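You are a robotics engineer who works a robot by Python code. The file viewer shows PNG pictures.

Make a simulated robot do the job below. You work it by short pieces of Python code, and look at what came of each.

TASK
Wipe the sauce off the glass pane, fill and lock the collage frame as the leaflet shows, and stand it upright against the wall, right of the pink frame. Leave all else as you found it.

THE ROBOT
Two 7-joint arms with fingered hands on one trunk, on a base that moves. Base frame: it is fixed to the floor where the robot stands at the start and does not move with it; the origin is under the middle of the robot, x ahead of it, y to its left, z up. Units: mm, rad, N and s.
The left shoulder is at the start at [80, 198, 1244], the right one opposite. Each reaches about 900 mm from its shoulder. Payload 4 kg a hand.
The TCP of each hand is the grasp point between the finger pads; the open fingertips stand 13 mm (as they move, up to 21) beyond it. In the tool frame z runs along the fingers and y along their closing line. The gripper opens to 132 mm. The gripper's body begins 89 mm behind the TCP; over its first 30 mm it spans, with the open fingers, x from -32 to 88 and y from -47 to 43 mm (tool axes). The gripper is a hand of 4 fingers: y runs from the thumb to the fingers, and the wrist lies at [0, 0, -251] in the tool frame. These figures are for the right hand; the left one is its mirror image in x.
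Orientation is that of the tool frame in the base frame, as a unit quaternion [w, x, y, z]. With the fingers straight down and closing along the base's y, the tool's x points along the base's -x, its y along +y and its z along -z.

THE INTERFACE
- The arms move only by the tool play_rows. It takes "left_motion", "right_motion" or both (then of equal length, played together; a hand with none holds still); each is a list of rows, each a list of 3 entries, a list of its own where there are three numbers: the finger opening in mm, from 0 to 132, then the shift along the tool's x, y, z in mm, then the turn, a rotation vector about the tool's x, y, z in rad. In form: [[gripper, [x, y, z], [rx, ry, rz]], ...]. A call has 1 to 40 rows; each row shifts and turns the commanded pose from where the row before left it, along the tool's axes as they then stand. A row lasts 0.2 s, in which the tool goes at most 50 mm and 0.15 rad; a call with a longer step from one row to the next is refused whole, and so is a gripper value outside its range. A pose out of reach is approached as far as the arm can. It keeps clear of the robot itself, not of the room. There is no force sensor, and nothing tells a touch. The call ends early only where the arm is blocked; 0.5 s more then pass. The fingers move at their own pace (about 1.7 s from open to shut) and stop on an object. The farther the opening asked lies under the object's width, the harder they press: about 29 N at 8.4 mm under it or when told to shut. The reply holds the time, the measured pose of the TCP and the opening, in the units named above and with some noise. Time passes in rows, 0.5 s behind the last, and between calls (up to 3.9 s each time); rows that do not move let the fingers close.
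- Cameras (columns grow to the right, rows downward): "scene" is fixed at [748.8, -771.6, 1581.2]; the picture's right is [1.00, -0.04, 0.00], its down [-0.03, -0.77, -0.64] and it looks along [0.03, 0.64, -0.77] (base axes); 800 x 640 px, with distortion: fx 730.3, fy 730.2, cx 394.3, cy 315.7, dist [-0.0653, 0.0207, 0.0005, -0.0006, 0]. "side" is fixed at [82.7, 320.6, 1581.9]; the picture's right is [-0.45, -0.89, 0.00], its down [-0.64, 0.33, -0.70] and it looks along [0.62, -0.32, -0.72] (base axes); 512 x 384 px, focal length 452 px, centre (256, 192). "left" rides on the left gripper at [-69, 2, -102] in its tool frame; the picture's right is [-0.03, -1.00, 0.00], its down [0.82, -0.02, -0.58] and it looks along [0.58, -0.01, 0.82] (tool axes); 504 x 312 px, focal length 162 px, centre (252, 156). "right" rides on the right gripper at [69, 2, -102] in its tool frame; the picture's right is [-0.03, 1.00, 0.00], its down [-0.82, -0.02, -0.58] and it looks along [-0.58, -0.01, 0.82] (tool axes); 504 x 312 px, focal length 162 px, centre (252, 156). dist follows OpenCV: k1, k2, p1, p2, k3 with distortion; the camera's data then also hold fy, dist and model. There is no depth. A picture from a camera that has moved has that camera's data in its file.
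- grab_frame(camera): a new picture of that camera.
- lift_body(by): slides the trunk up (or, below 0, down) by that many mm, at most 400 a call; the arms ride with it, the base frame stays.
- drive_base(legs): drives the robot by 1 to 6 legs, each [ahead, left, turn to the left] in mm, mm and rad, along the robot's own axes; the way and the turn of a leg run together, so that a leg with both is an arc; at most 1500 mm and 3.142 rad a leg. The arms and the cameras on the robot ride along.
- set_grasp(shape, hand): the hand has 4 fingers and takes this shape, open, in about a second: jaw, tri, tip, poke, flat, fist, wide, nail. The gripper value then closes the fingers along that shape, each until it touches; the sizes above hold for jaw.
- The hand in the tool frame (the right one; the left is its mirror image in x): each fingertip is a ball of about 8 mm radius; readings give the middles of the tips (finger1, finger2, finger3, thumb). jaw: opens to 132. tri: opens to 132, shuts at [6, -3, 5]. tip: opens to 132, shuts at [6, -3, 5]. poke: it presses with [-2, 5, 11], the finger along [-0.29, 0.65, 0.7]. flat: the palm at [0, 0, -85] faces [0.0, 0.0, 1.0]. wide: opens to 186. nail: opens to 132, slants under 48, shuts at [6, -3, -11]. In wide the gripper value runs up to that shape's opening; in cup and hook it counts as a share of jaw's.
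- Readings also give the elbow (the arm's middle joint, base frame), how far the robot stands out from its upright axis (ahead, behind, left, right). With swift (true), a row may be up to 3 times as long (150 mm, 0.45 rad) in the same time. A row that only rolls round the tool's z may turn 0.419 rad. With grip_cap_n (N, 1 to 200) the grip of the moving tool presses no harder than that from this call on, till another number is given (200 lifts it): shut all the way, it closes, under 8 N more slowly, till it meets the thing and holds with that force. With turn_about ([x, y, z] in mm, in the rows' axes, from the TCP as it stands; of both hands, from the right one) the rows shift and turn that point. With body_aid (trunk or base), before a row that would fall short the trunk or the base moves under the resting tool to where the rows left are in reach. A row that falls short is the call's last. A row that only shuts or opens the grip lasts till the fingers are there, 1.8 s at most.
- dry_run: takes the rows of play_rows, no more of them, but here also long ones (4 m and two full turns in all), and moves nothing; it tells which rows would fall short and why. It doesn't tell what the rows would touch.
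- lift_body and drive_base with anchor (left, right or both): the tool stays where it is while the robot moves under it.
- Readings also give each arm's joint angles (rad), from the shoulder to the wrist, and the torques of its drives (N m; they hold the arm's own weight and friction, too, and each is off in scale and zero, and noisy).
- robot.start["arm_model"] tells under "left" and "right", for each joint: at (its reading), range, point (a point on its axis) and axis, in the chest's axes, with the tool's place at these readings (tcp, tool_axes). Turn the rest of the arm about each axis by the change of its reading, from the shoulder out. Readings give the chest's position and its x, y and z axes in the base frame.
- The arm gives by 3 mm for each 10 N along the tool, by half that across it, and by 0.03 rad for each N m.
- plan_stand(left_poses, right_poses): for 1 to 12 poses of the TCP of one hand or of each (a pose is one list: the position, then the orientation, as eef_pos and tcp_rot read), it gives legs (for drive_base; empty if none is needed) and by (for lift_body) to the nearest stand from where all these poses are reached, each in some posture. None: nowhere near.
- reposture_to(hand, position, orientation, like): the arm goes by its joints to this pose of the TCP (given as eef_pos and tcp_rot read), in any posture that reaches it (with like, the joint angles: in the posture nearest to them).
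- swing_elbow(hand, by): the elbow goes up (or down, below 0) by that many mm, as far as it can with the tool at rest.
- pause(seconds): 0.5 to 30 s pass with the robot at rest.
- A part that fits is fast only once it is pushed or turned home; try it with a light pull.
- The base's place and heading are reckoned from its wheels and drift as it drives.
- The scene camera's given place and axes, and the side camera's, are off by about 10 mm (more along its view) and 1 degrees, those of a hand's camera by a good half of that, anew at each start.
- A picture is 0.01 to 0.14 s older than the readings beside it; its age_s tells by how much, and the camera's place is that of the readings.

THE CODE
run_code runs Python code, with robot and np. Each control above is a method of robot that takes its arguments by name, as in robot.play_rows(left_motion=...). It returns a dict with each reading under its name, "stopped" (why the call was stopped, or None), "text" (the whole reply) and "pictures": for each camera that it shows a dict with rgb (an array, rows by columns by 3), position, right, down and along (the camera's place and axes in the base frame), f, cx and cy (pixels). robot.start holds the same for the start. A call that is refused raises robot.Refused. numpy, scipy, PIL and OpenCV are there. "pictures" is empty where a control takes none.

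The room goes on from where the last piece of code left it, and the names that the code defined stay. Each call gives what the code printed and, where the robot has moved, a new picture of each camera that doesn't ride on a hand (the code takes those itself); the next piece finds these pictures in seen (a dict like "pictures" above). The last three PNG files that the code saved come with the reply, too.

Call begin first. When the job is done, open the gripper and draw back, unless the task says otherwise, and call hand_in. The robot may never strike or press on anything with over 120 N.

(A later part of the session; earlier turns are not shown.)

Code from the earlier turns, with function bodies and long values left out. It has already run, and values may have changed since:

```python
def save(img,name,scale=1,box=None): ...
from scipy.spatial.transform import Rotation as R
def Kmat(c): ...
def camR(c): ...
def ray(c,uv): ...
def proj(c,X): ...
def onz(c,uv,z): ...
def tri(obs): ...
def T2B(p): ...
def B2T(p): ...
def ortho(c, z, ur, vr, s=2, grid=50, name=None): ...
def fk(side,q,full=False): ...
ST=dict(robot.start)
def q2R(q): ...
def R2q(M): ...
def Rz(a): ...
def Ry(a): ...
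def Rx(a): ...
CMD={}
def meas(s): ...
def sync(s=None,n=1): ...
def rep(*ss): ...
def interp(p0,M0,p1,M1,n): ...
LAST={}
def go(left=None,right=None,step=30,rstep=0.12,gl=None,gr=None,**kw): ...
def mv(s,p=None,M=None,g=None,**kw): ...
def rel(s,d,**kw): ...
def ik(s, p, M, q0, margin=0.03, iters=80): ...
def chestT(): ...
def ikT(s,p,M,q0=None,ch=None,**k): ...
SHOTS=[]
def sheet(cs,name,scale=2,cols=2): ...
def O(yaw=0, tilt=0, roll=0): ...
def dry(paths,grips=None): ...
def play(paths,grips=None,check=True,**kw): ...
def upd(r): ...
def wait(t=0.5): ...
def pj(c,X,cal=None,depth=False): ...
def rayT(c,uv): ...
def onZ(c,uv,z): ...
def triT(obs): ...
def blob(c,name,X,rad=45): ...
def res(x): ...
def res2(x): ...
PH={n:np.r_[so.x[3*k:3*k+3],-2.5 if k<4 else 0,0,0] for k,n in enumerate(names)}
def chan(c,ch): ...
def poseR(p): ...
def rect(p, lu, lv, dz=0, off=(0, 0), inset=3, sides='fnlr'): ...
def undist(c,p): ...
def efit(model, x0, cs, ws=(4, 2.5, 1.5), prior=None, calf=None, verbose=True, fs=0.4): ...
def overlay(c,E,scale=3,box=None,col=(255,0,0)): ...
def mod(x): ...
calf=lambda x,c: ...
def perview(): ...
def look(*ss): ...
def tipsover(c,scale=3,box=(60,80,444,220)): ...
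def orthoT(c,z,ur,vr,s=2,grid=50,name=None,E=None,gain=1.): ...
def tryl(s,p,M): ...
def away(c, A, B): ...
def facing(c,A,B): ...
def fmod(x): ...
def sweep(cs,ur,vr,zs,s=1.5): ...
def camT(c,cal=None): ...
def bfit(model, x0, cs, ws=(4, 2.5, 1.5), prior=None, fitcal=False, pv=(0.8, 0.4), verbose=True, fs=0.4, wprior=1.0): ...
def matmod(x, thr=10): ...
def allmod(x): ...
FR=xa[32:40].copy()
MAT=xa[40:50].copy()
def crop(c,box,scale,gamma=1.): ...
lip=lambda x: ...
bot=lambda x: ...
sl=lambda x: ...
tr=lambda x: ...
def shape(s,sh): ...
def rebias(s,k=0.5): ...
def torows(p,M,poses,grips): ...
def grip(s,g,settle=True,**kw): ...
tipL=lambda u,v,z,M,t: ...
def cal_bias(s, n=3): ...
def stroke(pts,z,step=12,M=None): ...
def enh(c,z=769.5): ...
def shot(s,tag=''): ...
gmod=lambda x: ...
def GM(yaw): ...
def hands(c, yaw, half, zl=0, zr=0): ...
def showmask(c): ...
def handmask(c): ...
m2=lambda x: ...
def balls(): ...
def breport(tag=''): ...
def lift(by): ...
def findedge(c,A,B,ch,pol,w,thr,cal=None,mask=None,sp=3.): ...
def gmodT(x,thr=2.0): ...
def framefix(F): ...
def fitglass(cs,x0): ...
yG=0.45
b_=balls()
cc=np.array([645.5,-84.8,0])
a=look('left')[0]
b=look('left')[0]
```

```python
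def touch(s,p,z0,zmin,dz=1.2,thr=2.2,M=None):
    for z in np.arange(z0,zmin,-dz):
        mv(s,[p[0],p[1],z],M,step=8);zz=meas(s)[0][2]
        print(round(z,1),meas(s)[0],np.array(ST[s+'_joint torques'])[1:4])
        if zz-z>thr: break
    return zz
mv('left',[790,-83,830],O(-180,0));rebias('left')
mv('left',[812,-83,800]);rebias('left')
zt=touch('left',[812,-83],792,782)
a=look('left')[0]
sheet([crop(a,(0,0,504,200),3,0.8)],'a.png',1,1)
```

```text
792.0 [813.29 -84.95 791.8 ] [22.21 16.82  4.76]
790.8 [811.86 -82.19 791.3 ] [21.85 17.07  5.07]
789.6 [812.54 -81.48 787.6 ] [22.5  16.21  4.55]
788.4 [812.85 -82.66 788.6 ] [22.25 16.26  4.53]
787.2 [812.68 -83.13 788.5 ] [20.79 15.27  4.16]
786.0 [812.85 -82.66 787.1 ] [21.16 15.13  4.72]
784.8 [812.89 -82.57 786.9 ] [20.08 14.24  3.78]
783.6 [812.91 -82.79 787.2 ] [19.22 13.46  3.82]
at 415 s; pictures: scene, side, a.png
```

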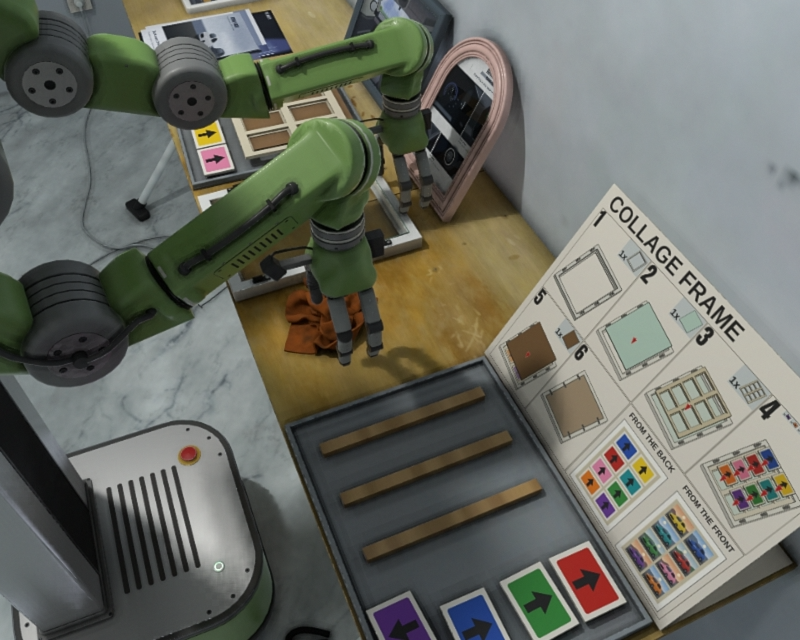

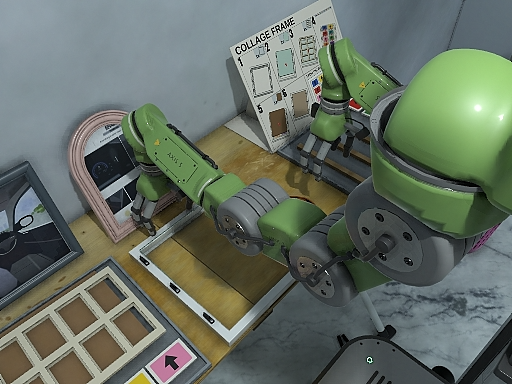

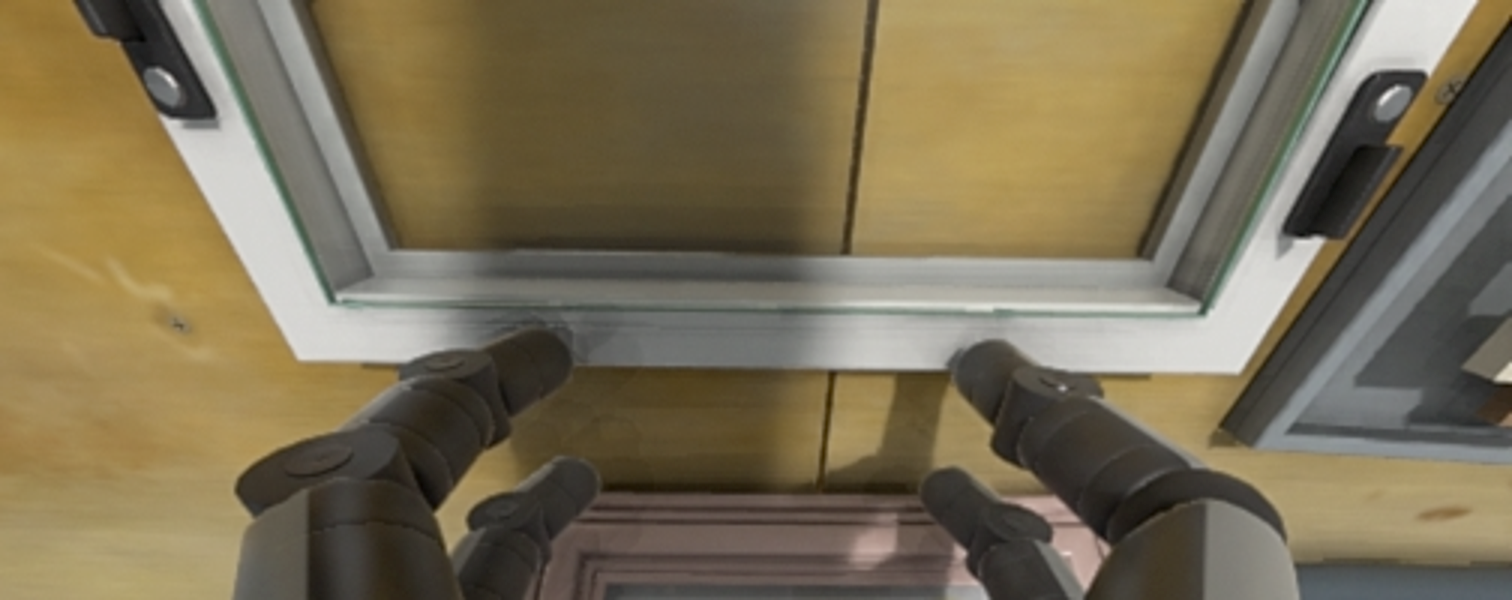

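```python
mv('left',[812,-83,787.3])
mv('left',[803.5,-83,787.3],step=0.8);rep('left')
a=look('left')[0]
sheet([crop(a,(0,0,504,200),3,0.8)],'a.png',1,1)
```

```text
left p [803.52 -82.53 787.3 ] err [ 0.02  0.47 -0.  ] rerr [-0.14 -0.12  0.04] open 90.7 q [-0.07  0.4   0.59  0.72  0.72 -2.1  -0.78]
at 418 s; pictures: scene, side, a.png
```

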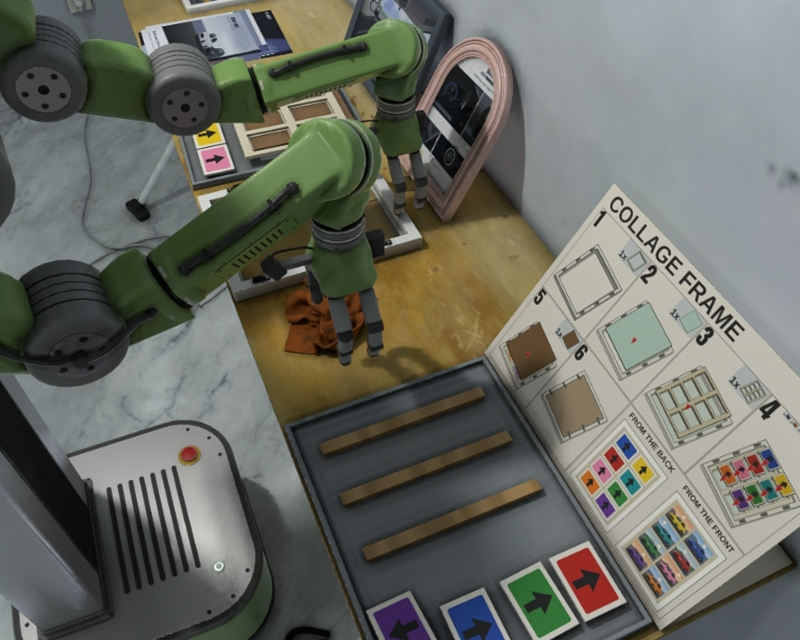

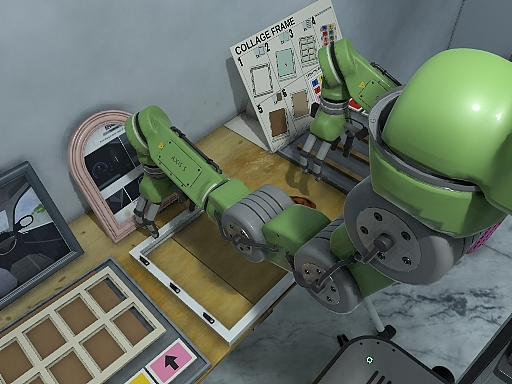

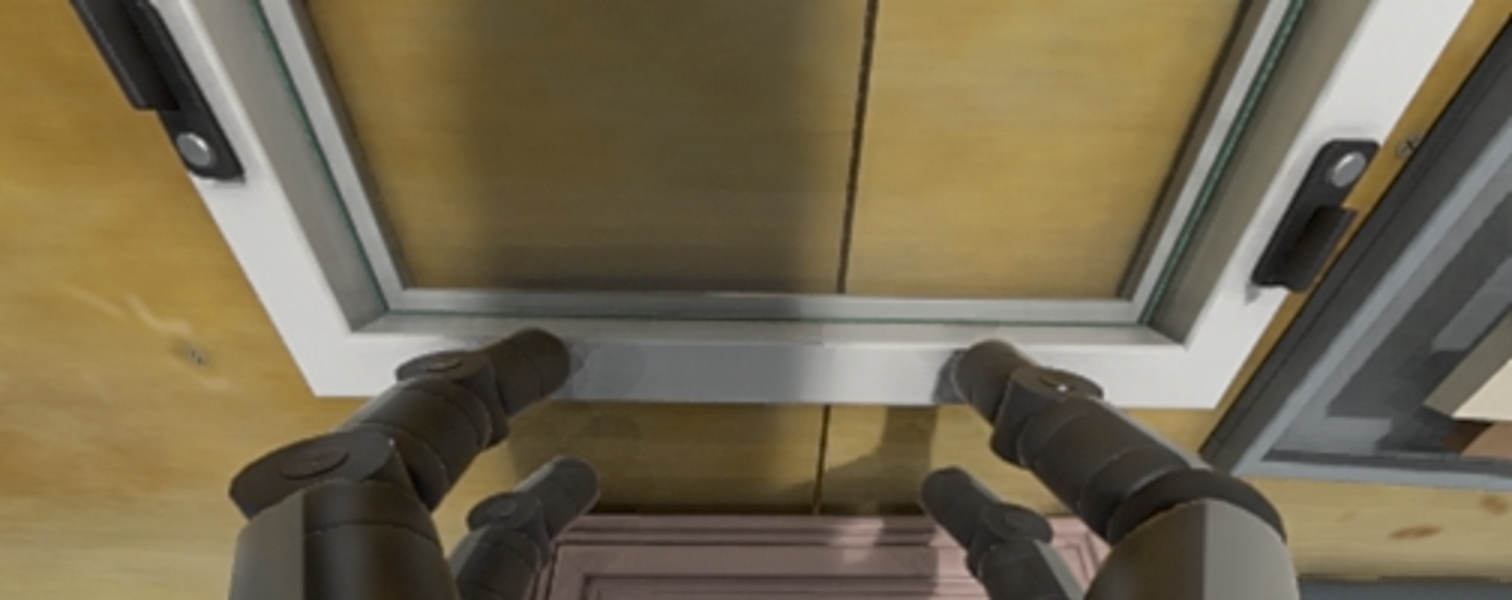

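```python
mv('left',[800,-83,830],step=15);mv('left',[680,60,860],O(-180,0),g=132)
print(lift(40))
ls=[]
mv('right',[680,-560,900],O(0,-10),g=132)
for p,M in (([775,-560,900],O(0,-15)),([775,-700,900],O(0,-15)),([755,-700,850],O(0,-10))):
    c=tryl('right',p,M)
    if c is not None: ls.append(c)
mv('right',[640,-560,880],O(0,0))
sheet([np.rot90(crop(c,(150,100,370,312),4,0.8),2) for c in ls],'a.png',1,2)
```

```text
38.399999999999864
at 432 s; pictures: scene, side, a.png
```

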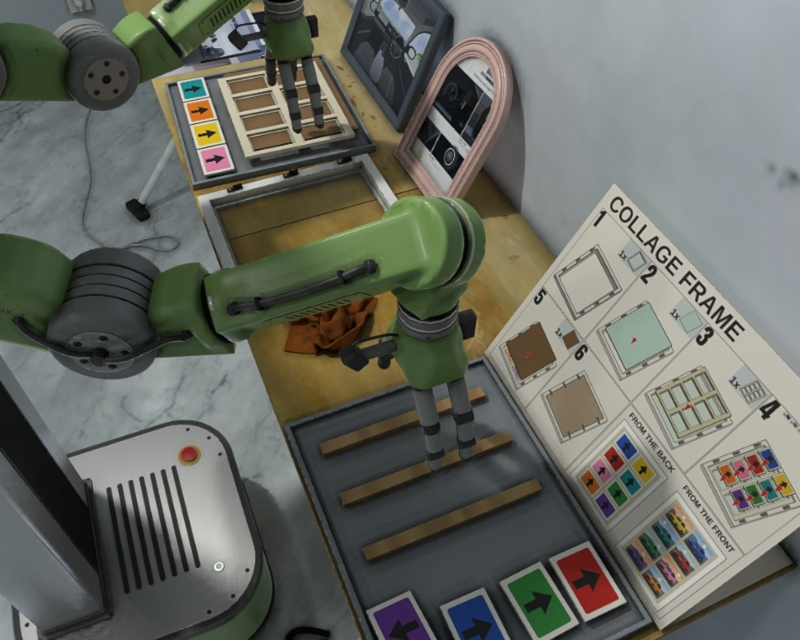

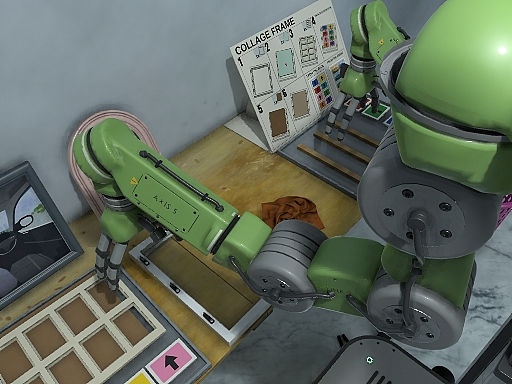

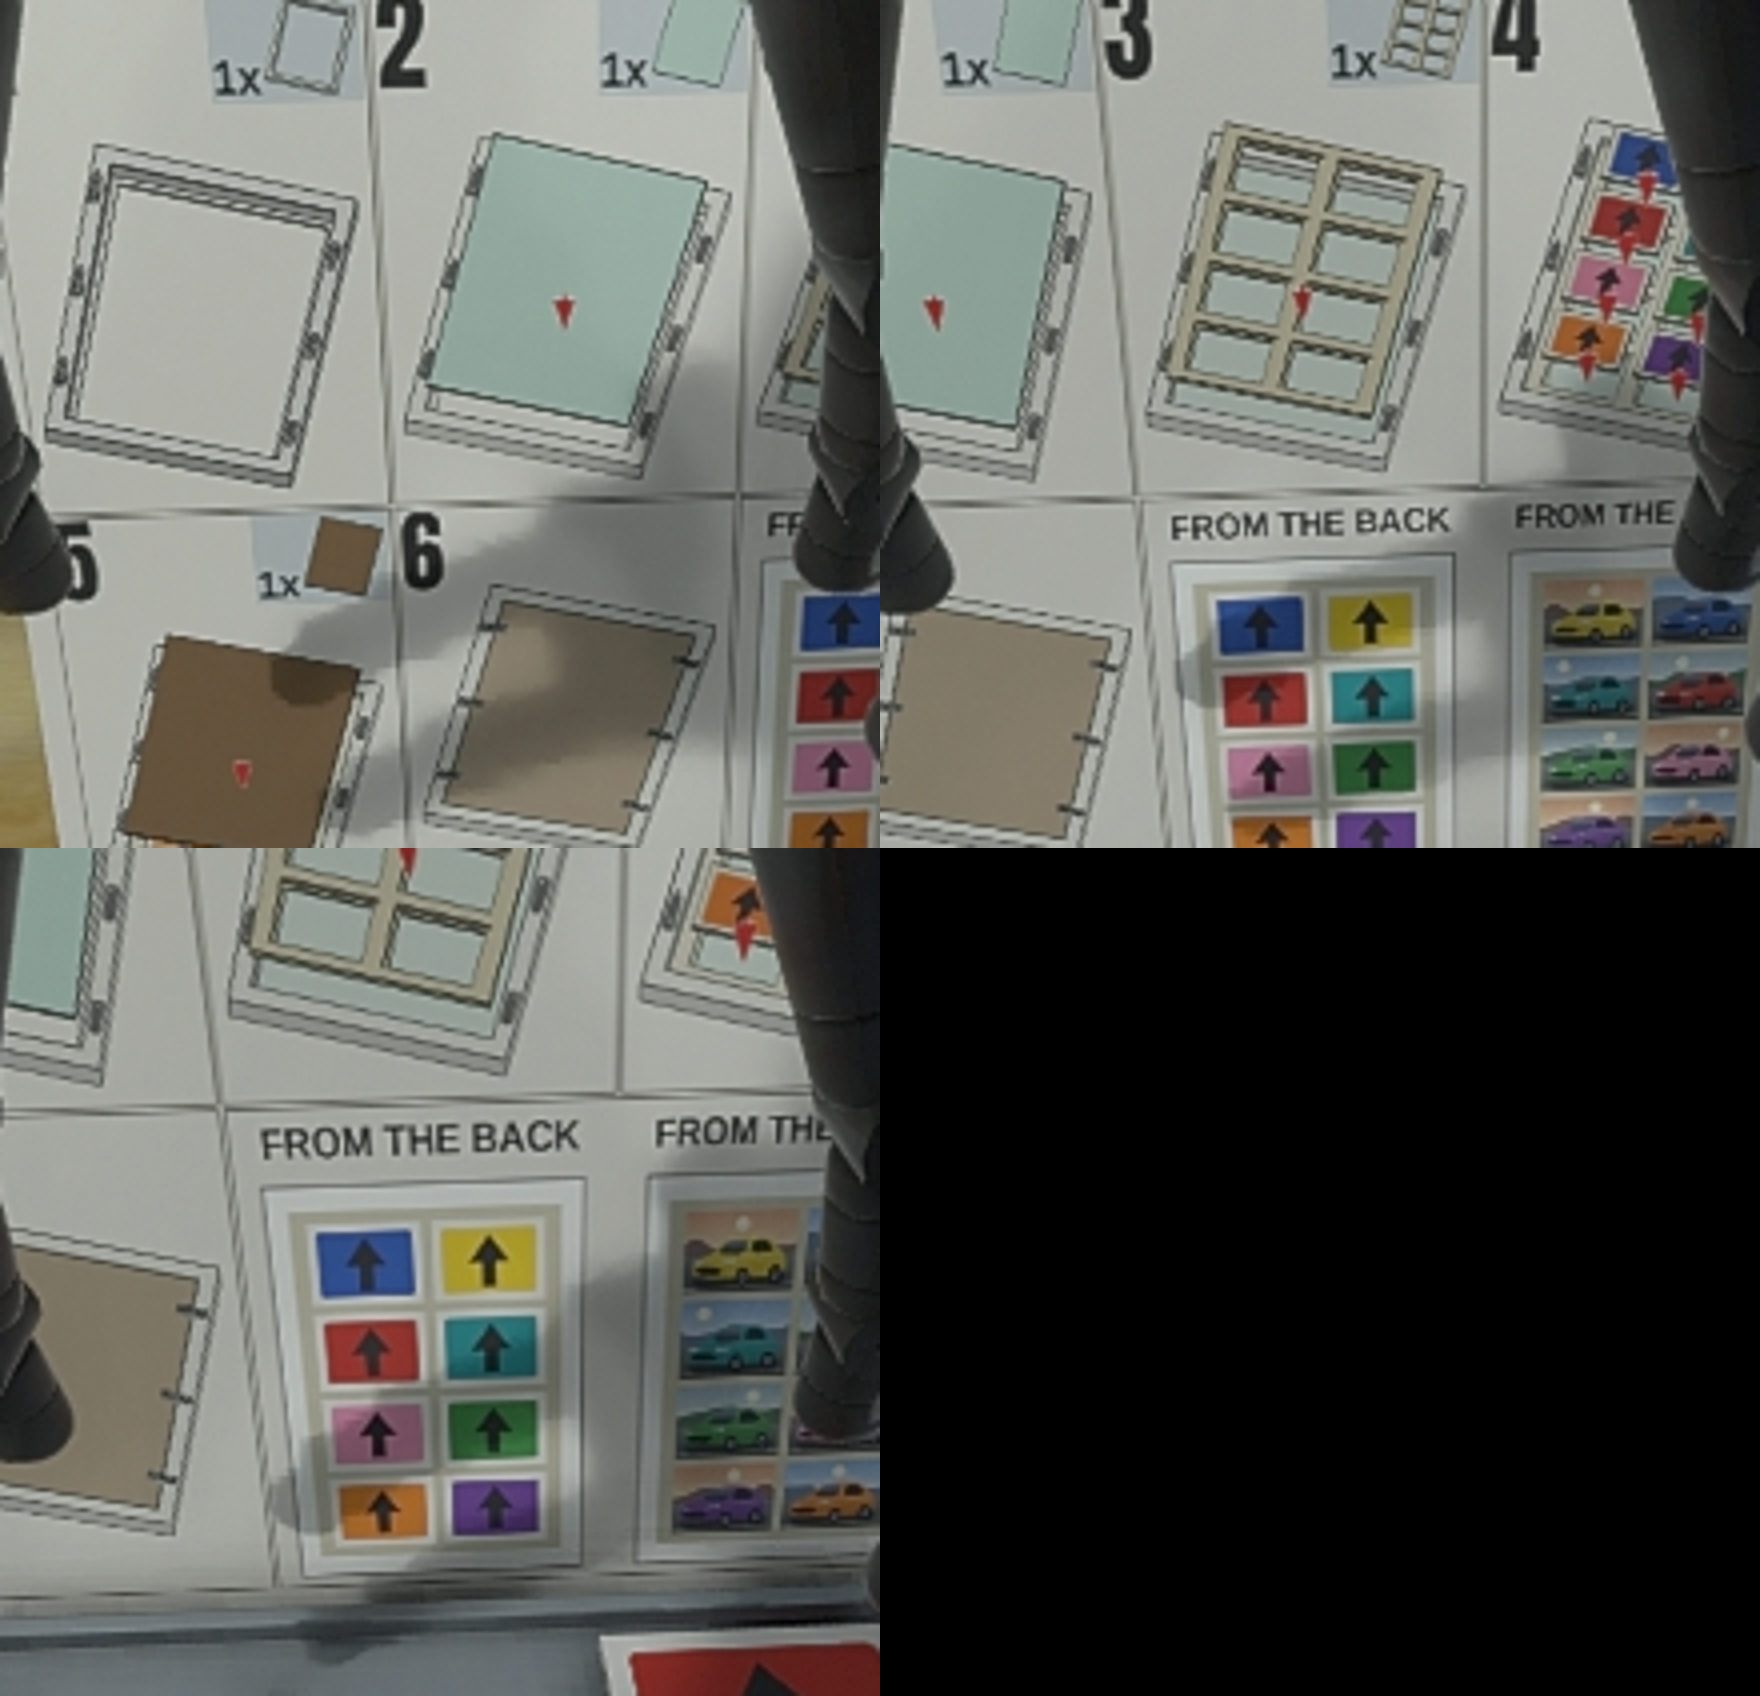

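```python
ms=[]
for p,M in (([690,150,830],O(-180,0)),([660,230,815],O(-180,0)),([700,200,815],O(-90,0)),([700,130,810],O(-90,15))):
    c=tryl('left',p,M)
    if c is not None: ms.append(c)
sheet([crop(c,(100,0,404,200),2.9,0.9) for c in ms],'a.png',1,2)
```

```text
at 441 s; pictures: scene, side, a.png
```

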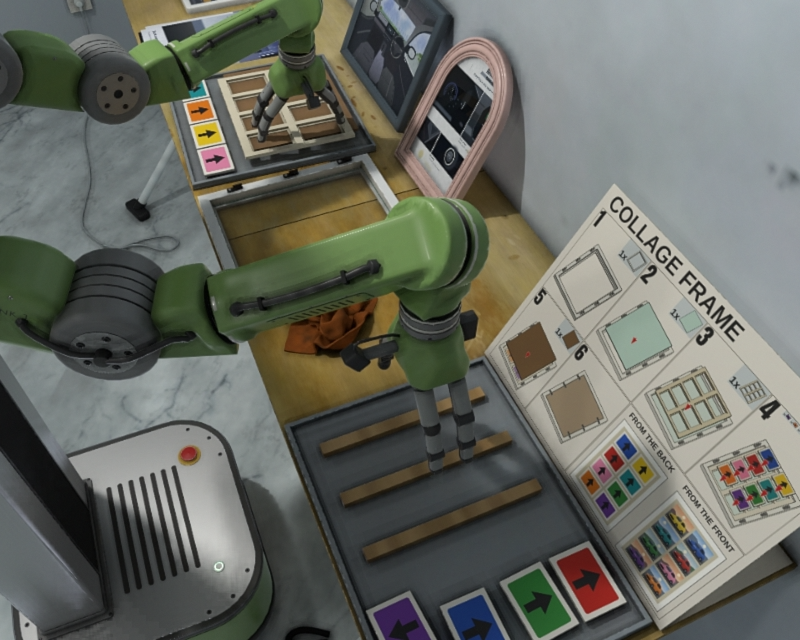

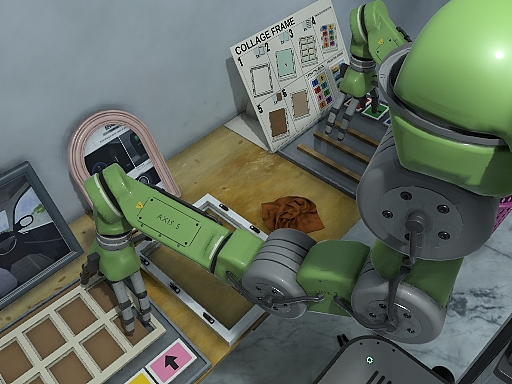

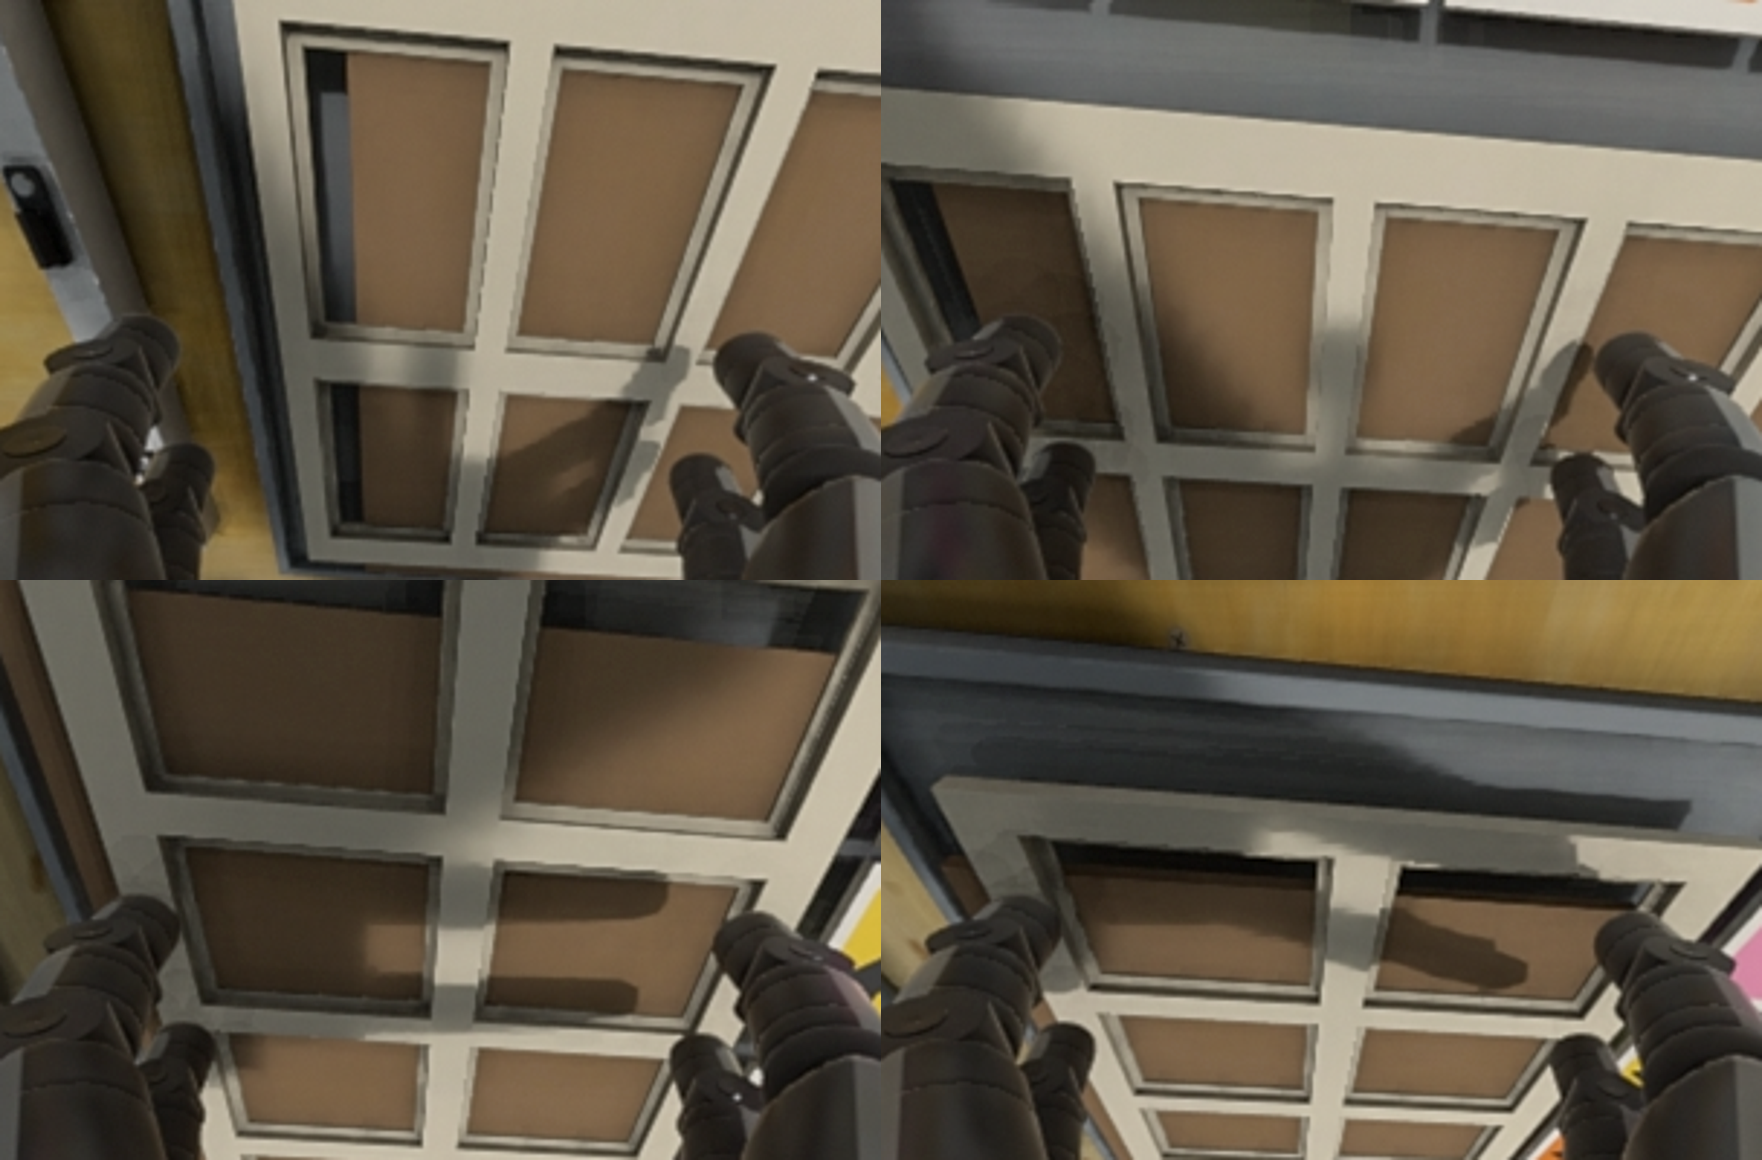

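```python
mv_=ms+[SHOTS[i] for i in (14,16,18,20,22,24)]
def winmod(x,z,lu,lv,ch='b',pol=1,thr=8,flt=None):
    E=[]
    for i in range(4):
        for j in range(2):
            E+=[(a,b,ch,pol,thr)+((flt,) if flt else ()) for a,b in rect([x[0],x[1],z,x[3]],lu,lv,off=((i-1.5)*x[8],(j-.5)*x[9]))]
    return E
MAT=bfit(lambda x:matmod(x[:10])+mod2(),MAT,mv_,ws=(2.5,1.5,1.2)) if False else MAT
phmod=lambda ns:sum([[(a,b,'min',1,8) for a,b in rect(PH[n],43.32,65.62,inset=5)] for n in ns],[])
PHL=phmod(['pink','yellow','orange','teal'])
MAT=bfit(lambda x:matmod(x)+PHL,MAT,mv_,ws=(2.5,1.5,1.2));print(MAT)
def steep(c,A,B):  # edge not hidden by the pocket wall
    C=camT(c)[0];d=B-A;n=np.array([d[1],-d[0],0]);n/=np.linalg.norm(n);return (C-A)@n/(C[2]-A[2])<0.4
xw=bfit(lambda x:winmod(MAT,x[0],x[1],x[2],'b',1,8,steep),[776.5,49,73],mv_,pv=None,ws=(2,1.5,1.2));print('window',xw,LAST['sd'])
bk=lambda x:[(a,b,'rb',-1,10) for a,b in rect(x[:4],x[4],x[5])]
print(triT([(SHOTS[24],(1360/3,(1458-936)/3)),(SHOTS[10],(743/1.8,232/1.8))]))
c=ms[3];
sheet([overlay(ms[0],matmod(MAT)+winmod(MAT,*xw),5,(160,0,400,140)),overlay(ms[3],matmod(MAT)+winmod(MAT,*xw),5,(110,50,350,190))],'a.png',1,1)
```

```text
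w 2.5 n 7703 med 0.12
w 1.5 n 7731 med 0.11
w 1.2 n 7693 med 0.11
[698.19 232.67 781.81  87.4  274.34 204.3   55.43  79.42  66.01  94.09]
w 2 n 3294 med 0.15
w 1.5 n 3527 med 0.14
w 1.2 n 3531 med 0.15
window [776.64  47.71  71.71] [0.05 0.05 0.06]
(array([616.93, 390.44, 779.42]), [1.0, 1.0])
at 441 s; pictures: a.png
```

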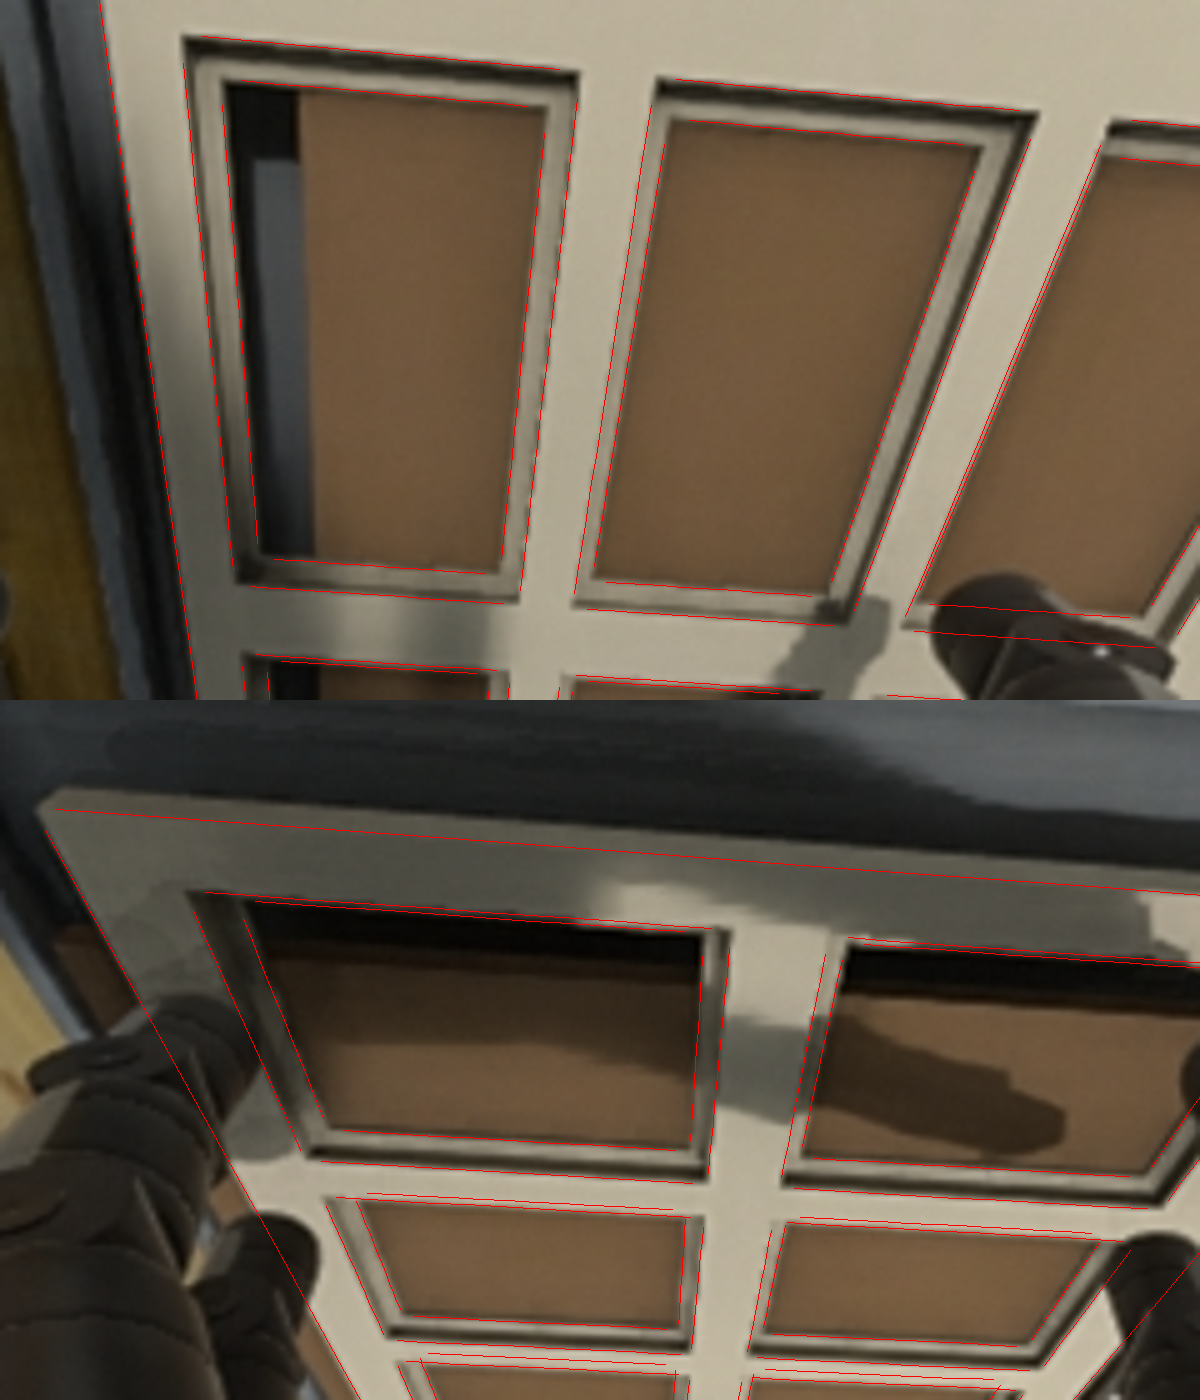

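```python
def goto(s,p,M=None,tol=0.6,rtol=0.3,n=6,step=12,axes=(0,1,2)):
    # free-air move, repeated till the reading is within tol of the aim
    p=np.array(p,float);M=CMD[s][1] if M is None else M
    mv(s,p,M,step=step)
    for i in range(n):
        pm,Mm=meas(s);e=pm-p;er=np.degrees(R.from_matrix(Mm@M.T).as_rotvec())
        if np.abs(e[list(axes)]).max()<tol and abs(er[2])<rtol and np.abs(er).max()<rtol*1.7: break
        rebias(s,0.45)
        play({s:[(p+[0,0,1.2],M),(p,M)]},check=False)
    pm,Mm=meas(s);return pm-p,np.degrees(R.from_matrix(Mm@M.T).as_rotvec()),i
yM=MAT[3]-90   # hand yaw offset
MM=O(-90+yM)
mv('left',[MAT[0],MAT[1],830],MM)
shape('left','nail');grip('left',34);print(ST['left_fingertips'],ST['left_opening'])
print(goto('left',[MAT[0],MAT[1],795],MM))
a=look('left')[0]
sheet([crop(a,(130,60,374,220),6,0.6),tipsover(a,6,(130,60,374,220))],'a.png',1,1)
```

```text
[[-18.5, 23.7, -10.0], [17.4, 25.2, -10.3], [18.3, -25.2, -11.5], [-17.8, -25.0, -11.2]] 34.3
(array([ 0.16, -0.42,  0.1 ]), array([ 0.06, -0.1 , -0.03]), 2)
at 450 s; pictures: scene, side, a.png
```

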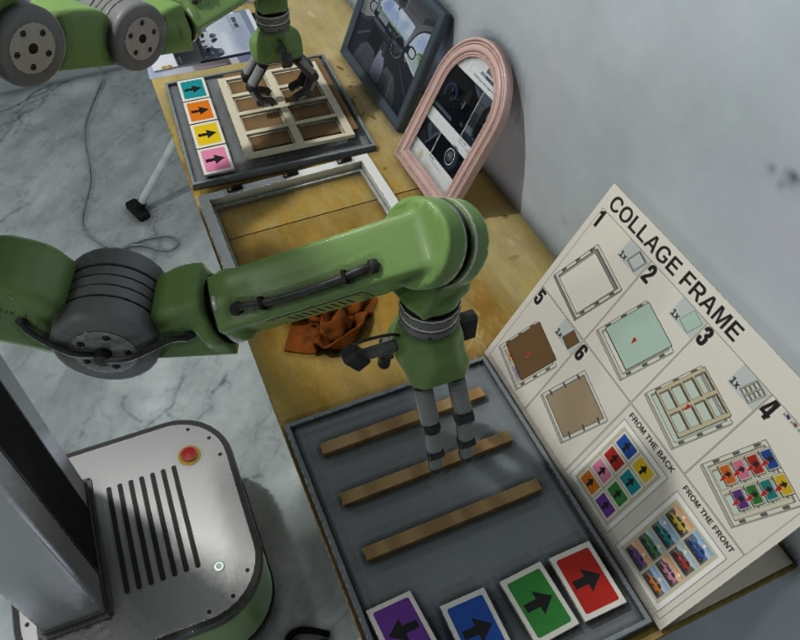

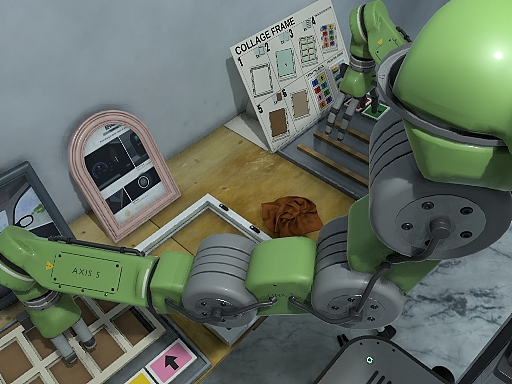

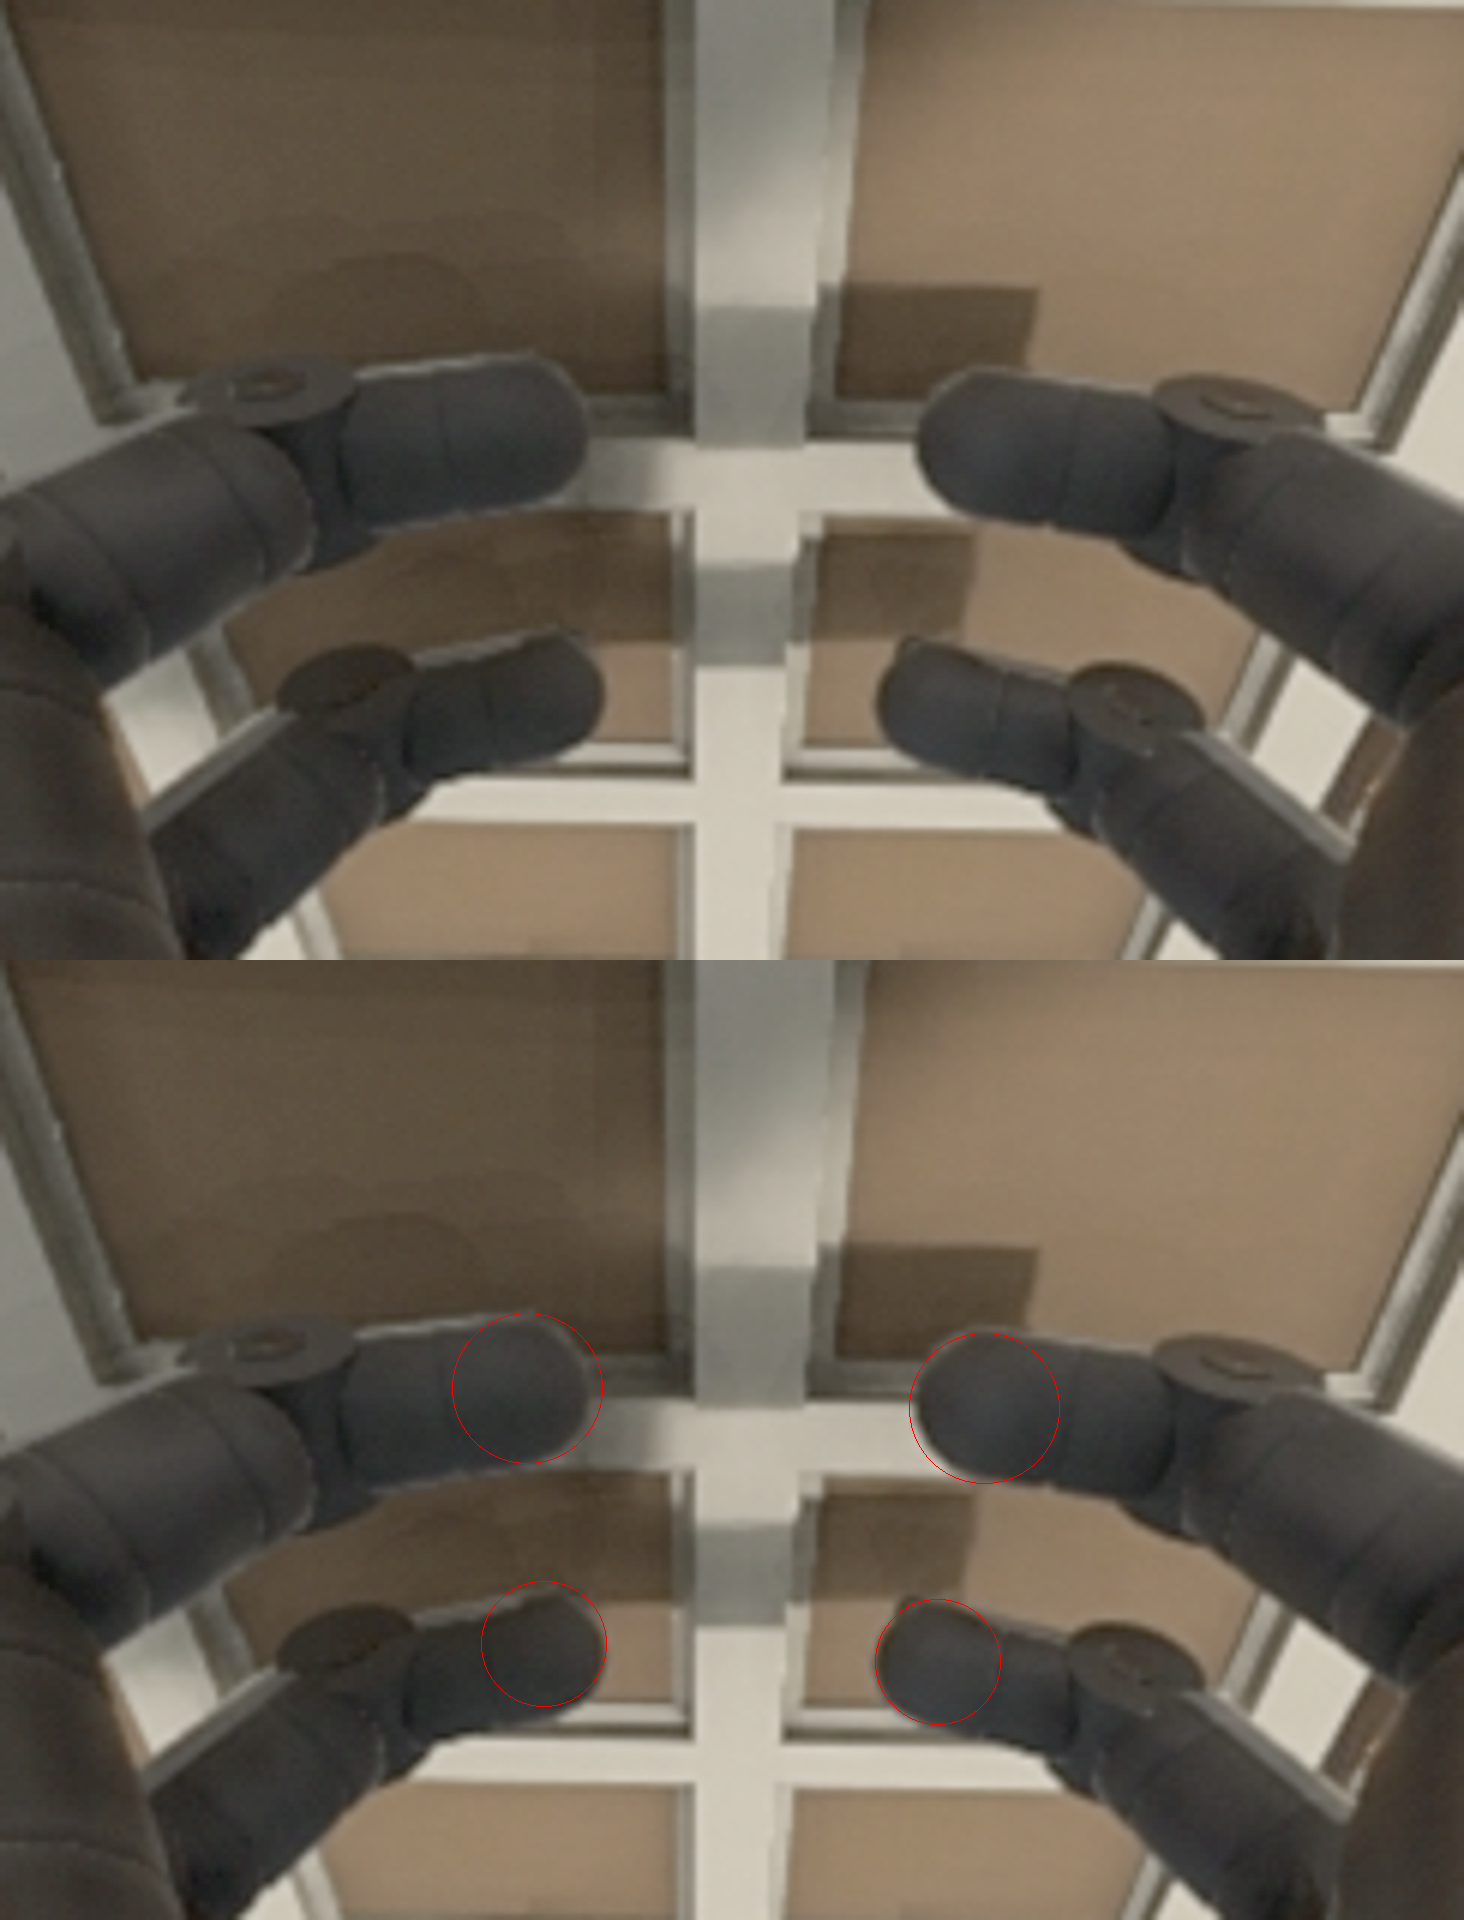

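```python
print(goto('left',[MAT[0],MAT[1],781],MM,tol=0.8))
zt=touch('left',MAT[:2],777,768,thr=1.8)
a=look('left')[0]
print(grip('left',0,grip_cap_n=8),ST['left_fingertips'],meas('left')[0])
b=look('left')[0]
mv('left',[MAT[0],MAT[1],zt+8],step=3);print(ST['left_opening'],ST['left_fingertips'],meas('left')[0])
c=look('left')[0]
sheet([crop(x_,(100,30,404,230),2.9,0.7) for x_ in (a,b,c)],'a.png',1,2)
```

```text
(array([ 0.26, -0.14, -0.2 ]), array([ 0.  ,  0.  , -0.03]), 0)
777.0 [698.52 231.55 776.2 ] [19.08 16.88  5.26]
775.8 [698.2  231.56 776.4 ] [19.21 15.93  4.56]
774.6 [698.3  232.69 774.9 ] [19.68 16.73  4.82]
773.4 [697.57 231.57 773.5 ] [19.19 16.83  4.76]
772.2 [697.1  231.75 772.7 ] [19.45 16.28  4.99]
771.0 [699.73 232.81 771.1 ] [19.83 16.22  4.55]
769.8 [699.17 232.16 770.8 ] [18.3  14.53  3.96]
768.6 [699.36 232.41 770.8 ] [17.3  14.81  3.81]
17.3 [[-18.0, 14.6, -11.0], [18.1, 15.0, -11.3], [17.9, -17.5, -12.0], [-18.1, -16.9, -11.4]] [702.45 232.97 770.9 ]
16.9 [[-18.0, 14.6, -11.0], [18.1, 15.0, -11.3], [17.9, -17.5, -12.0], [-18.1, -16.9, -11.4]] [698.57 231.1  778.3 ]
at 459 s; pictures: scene, side, a.png
```

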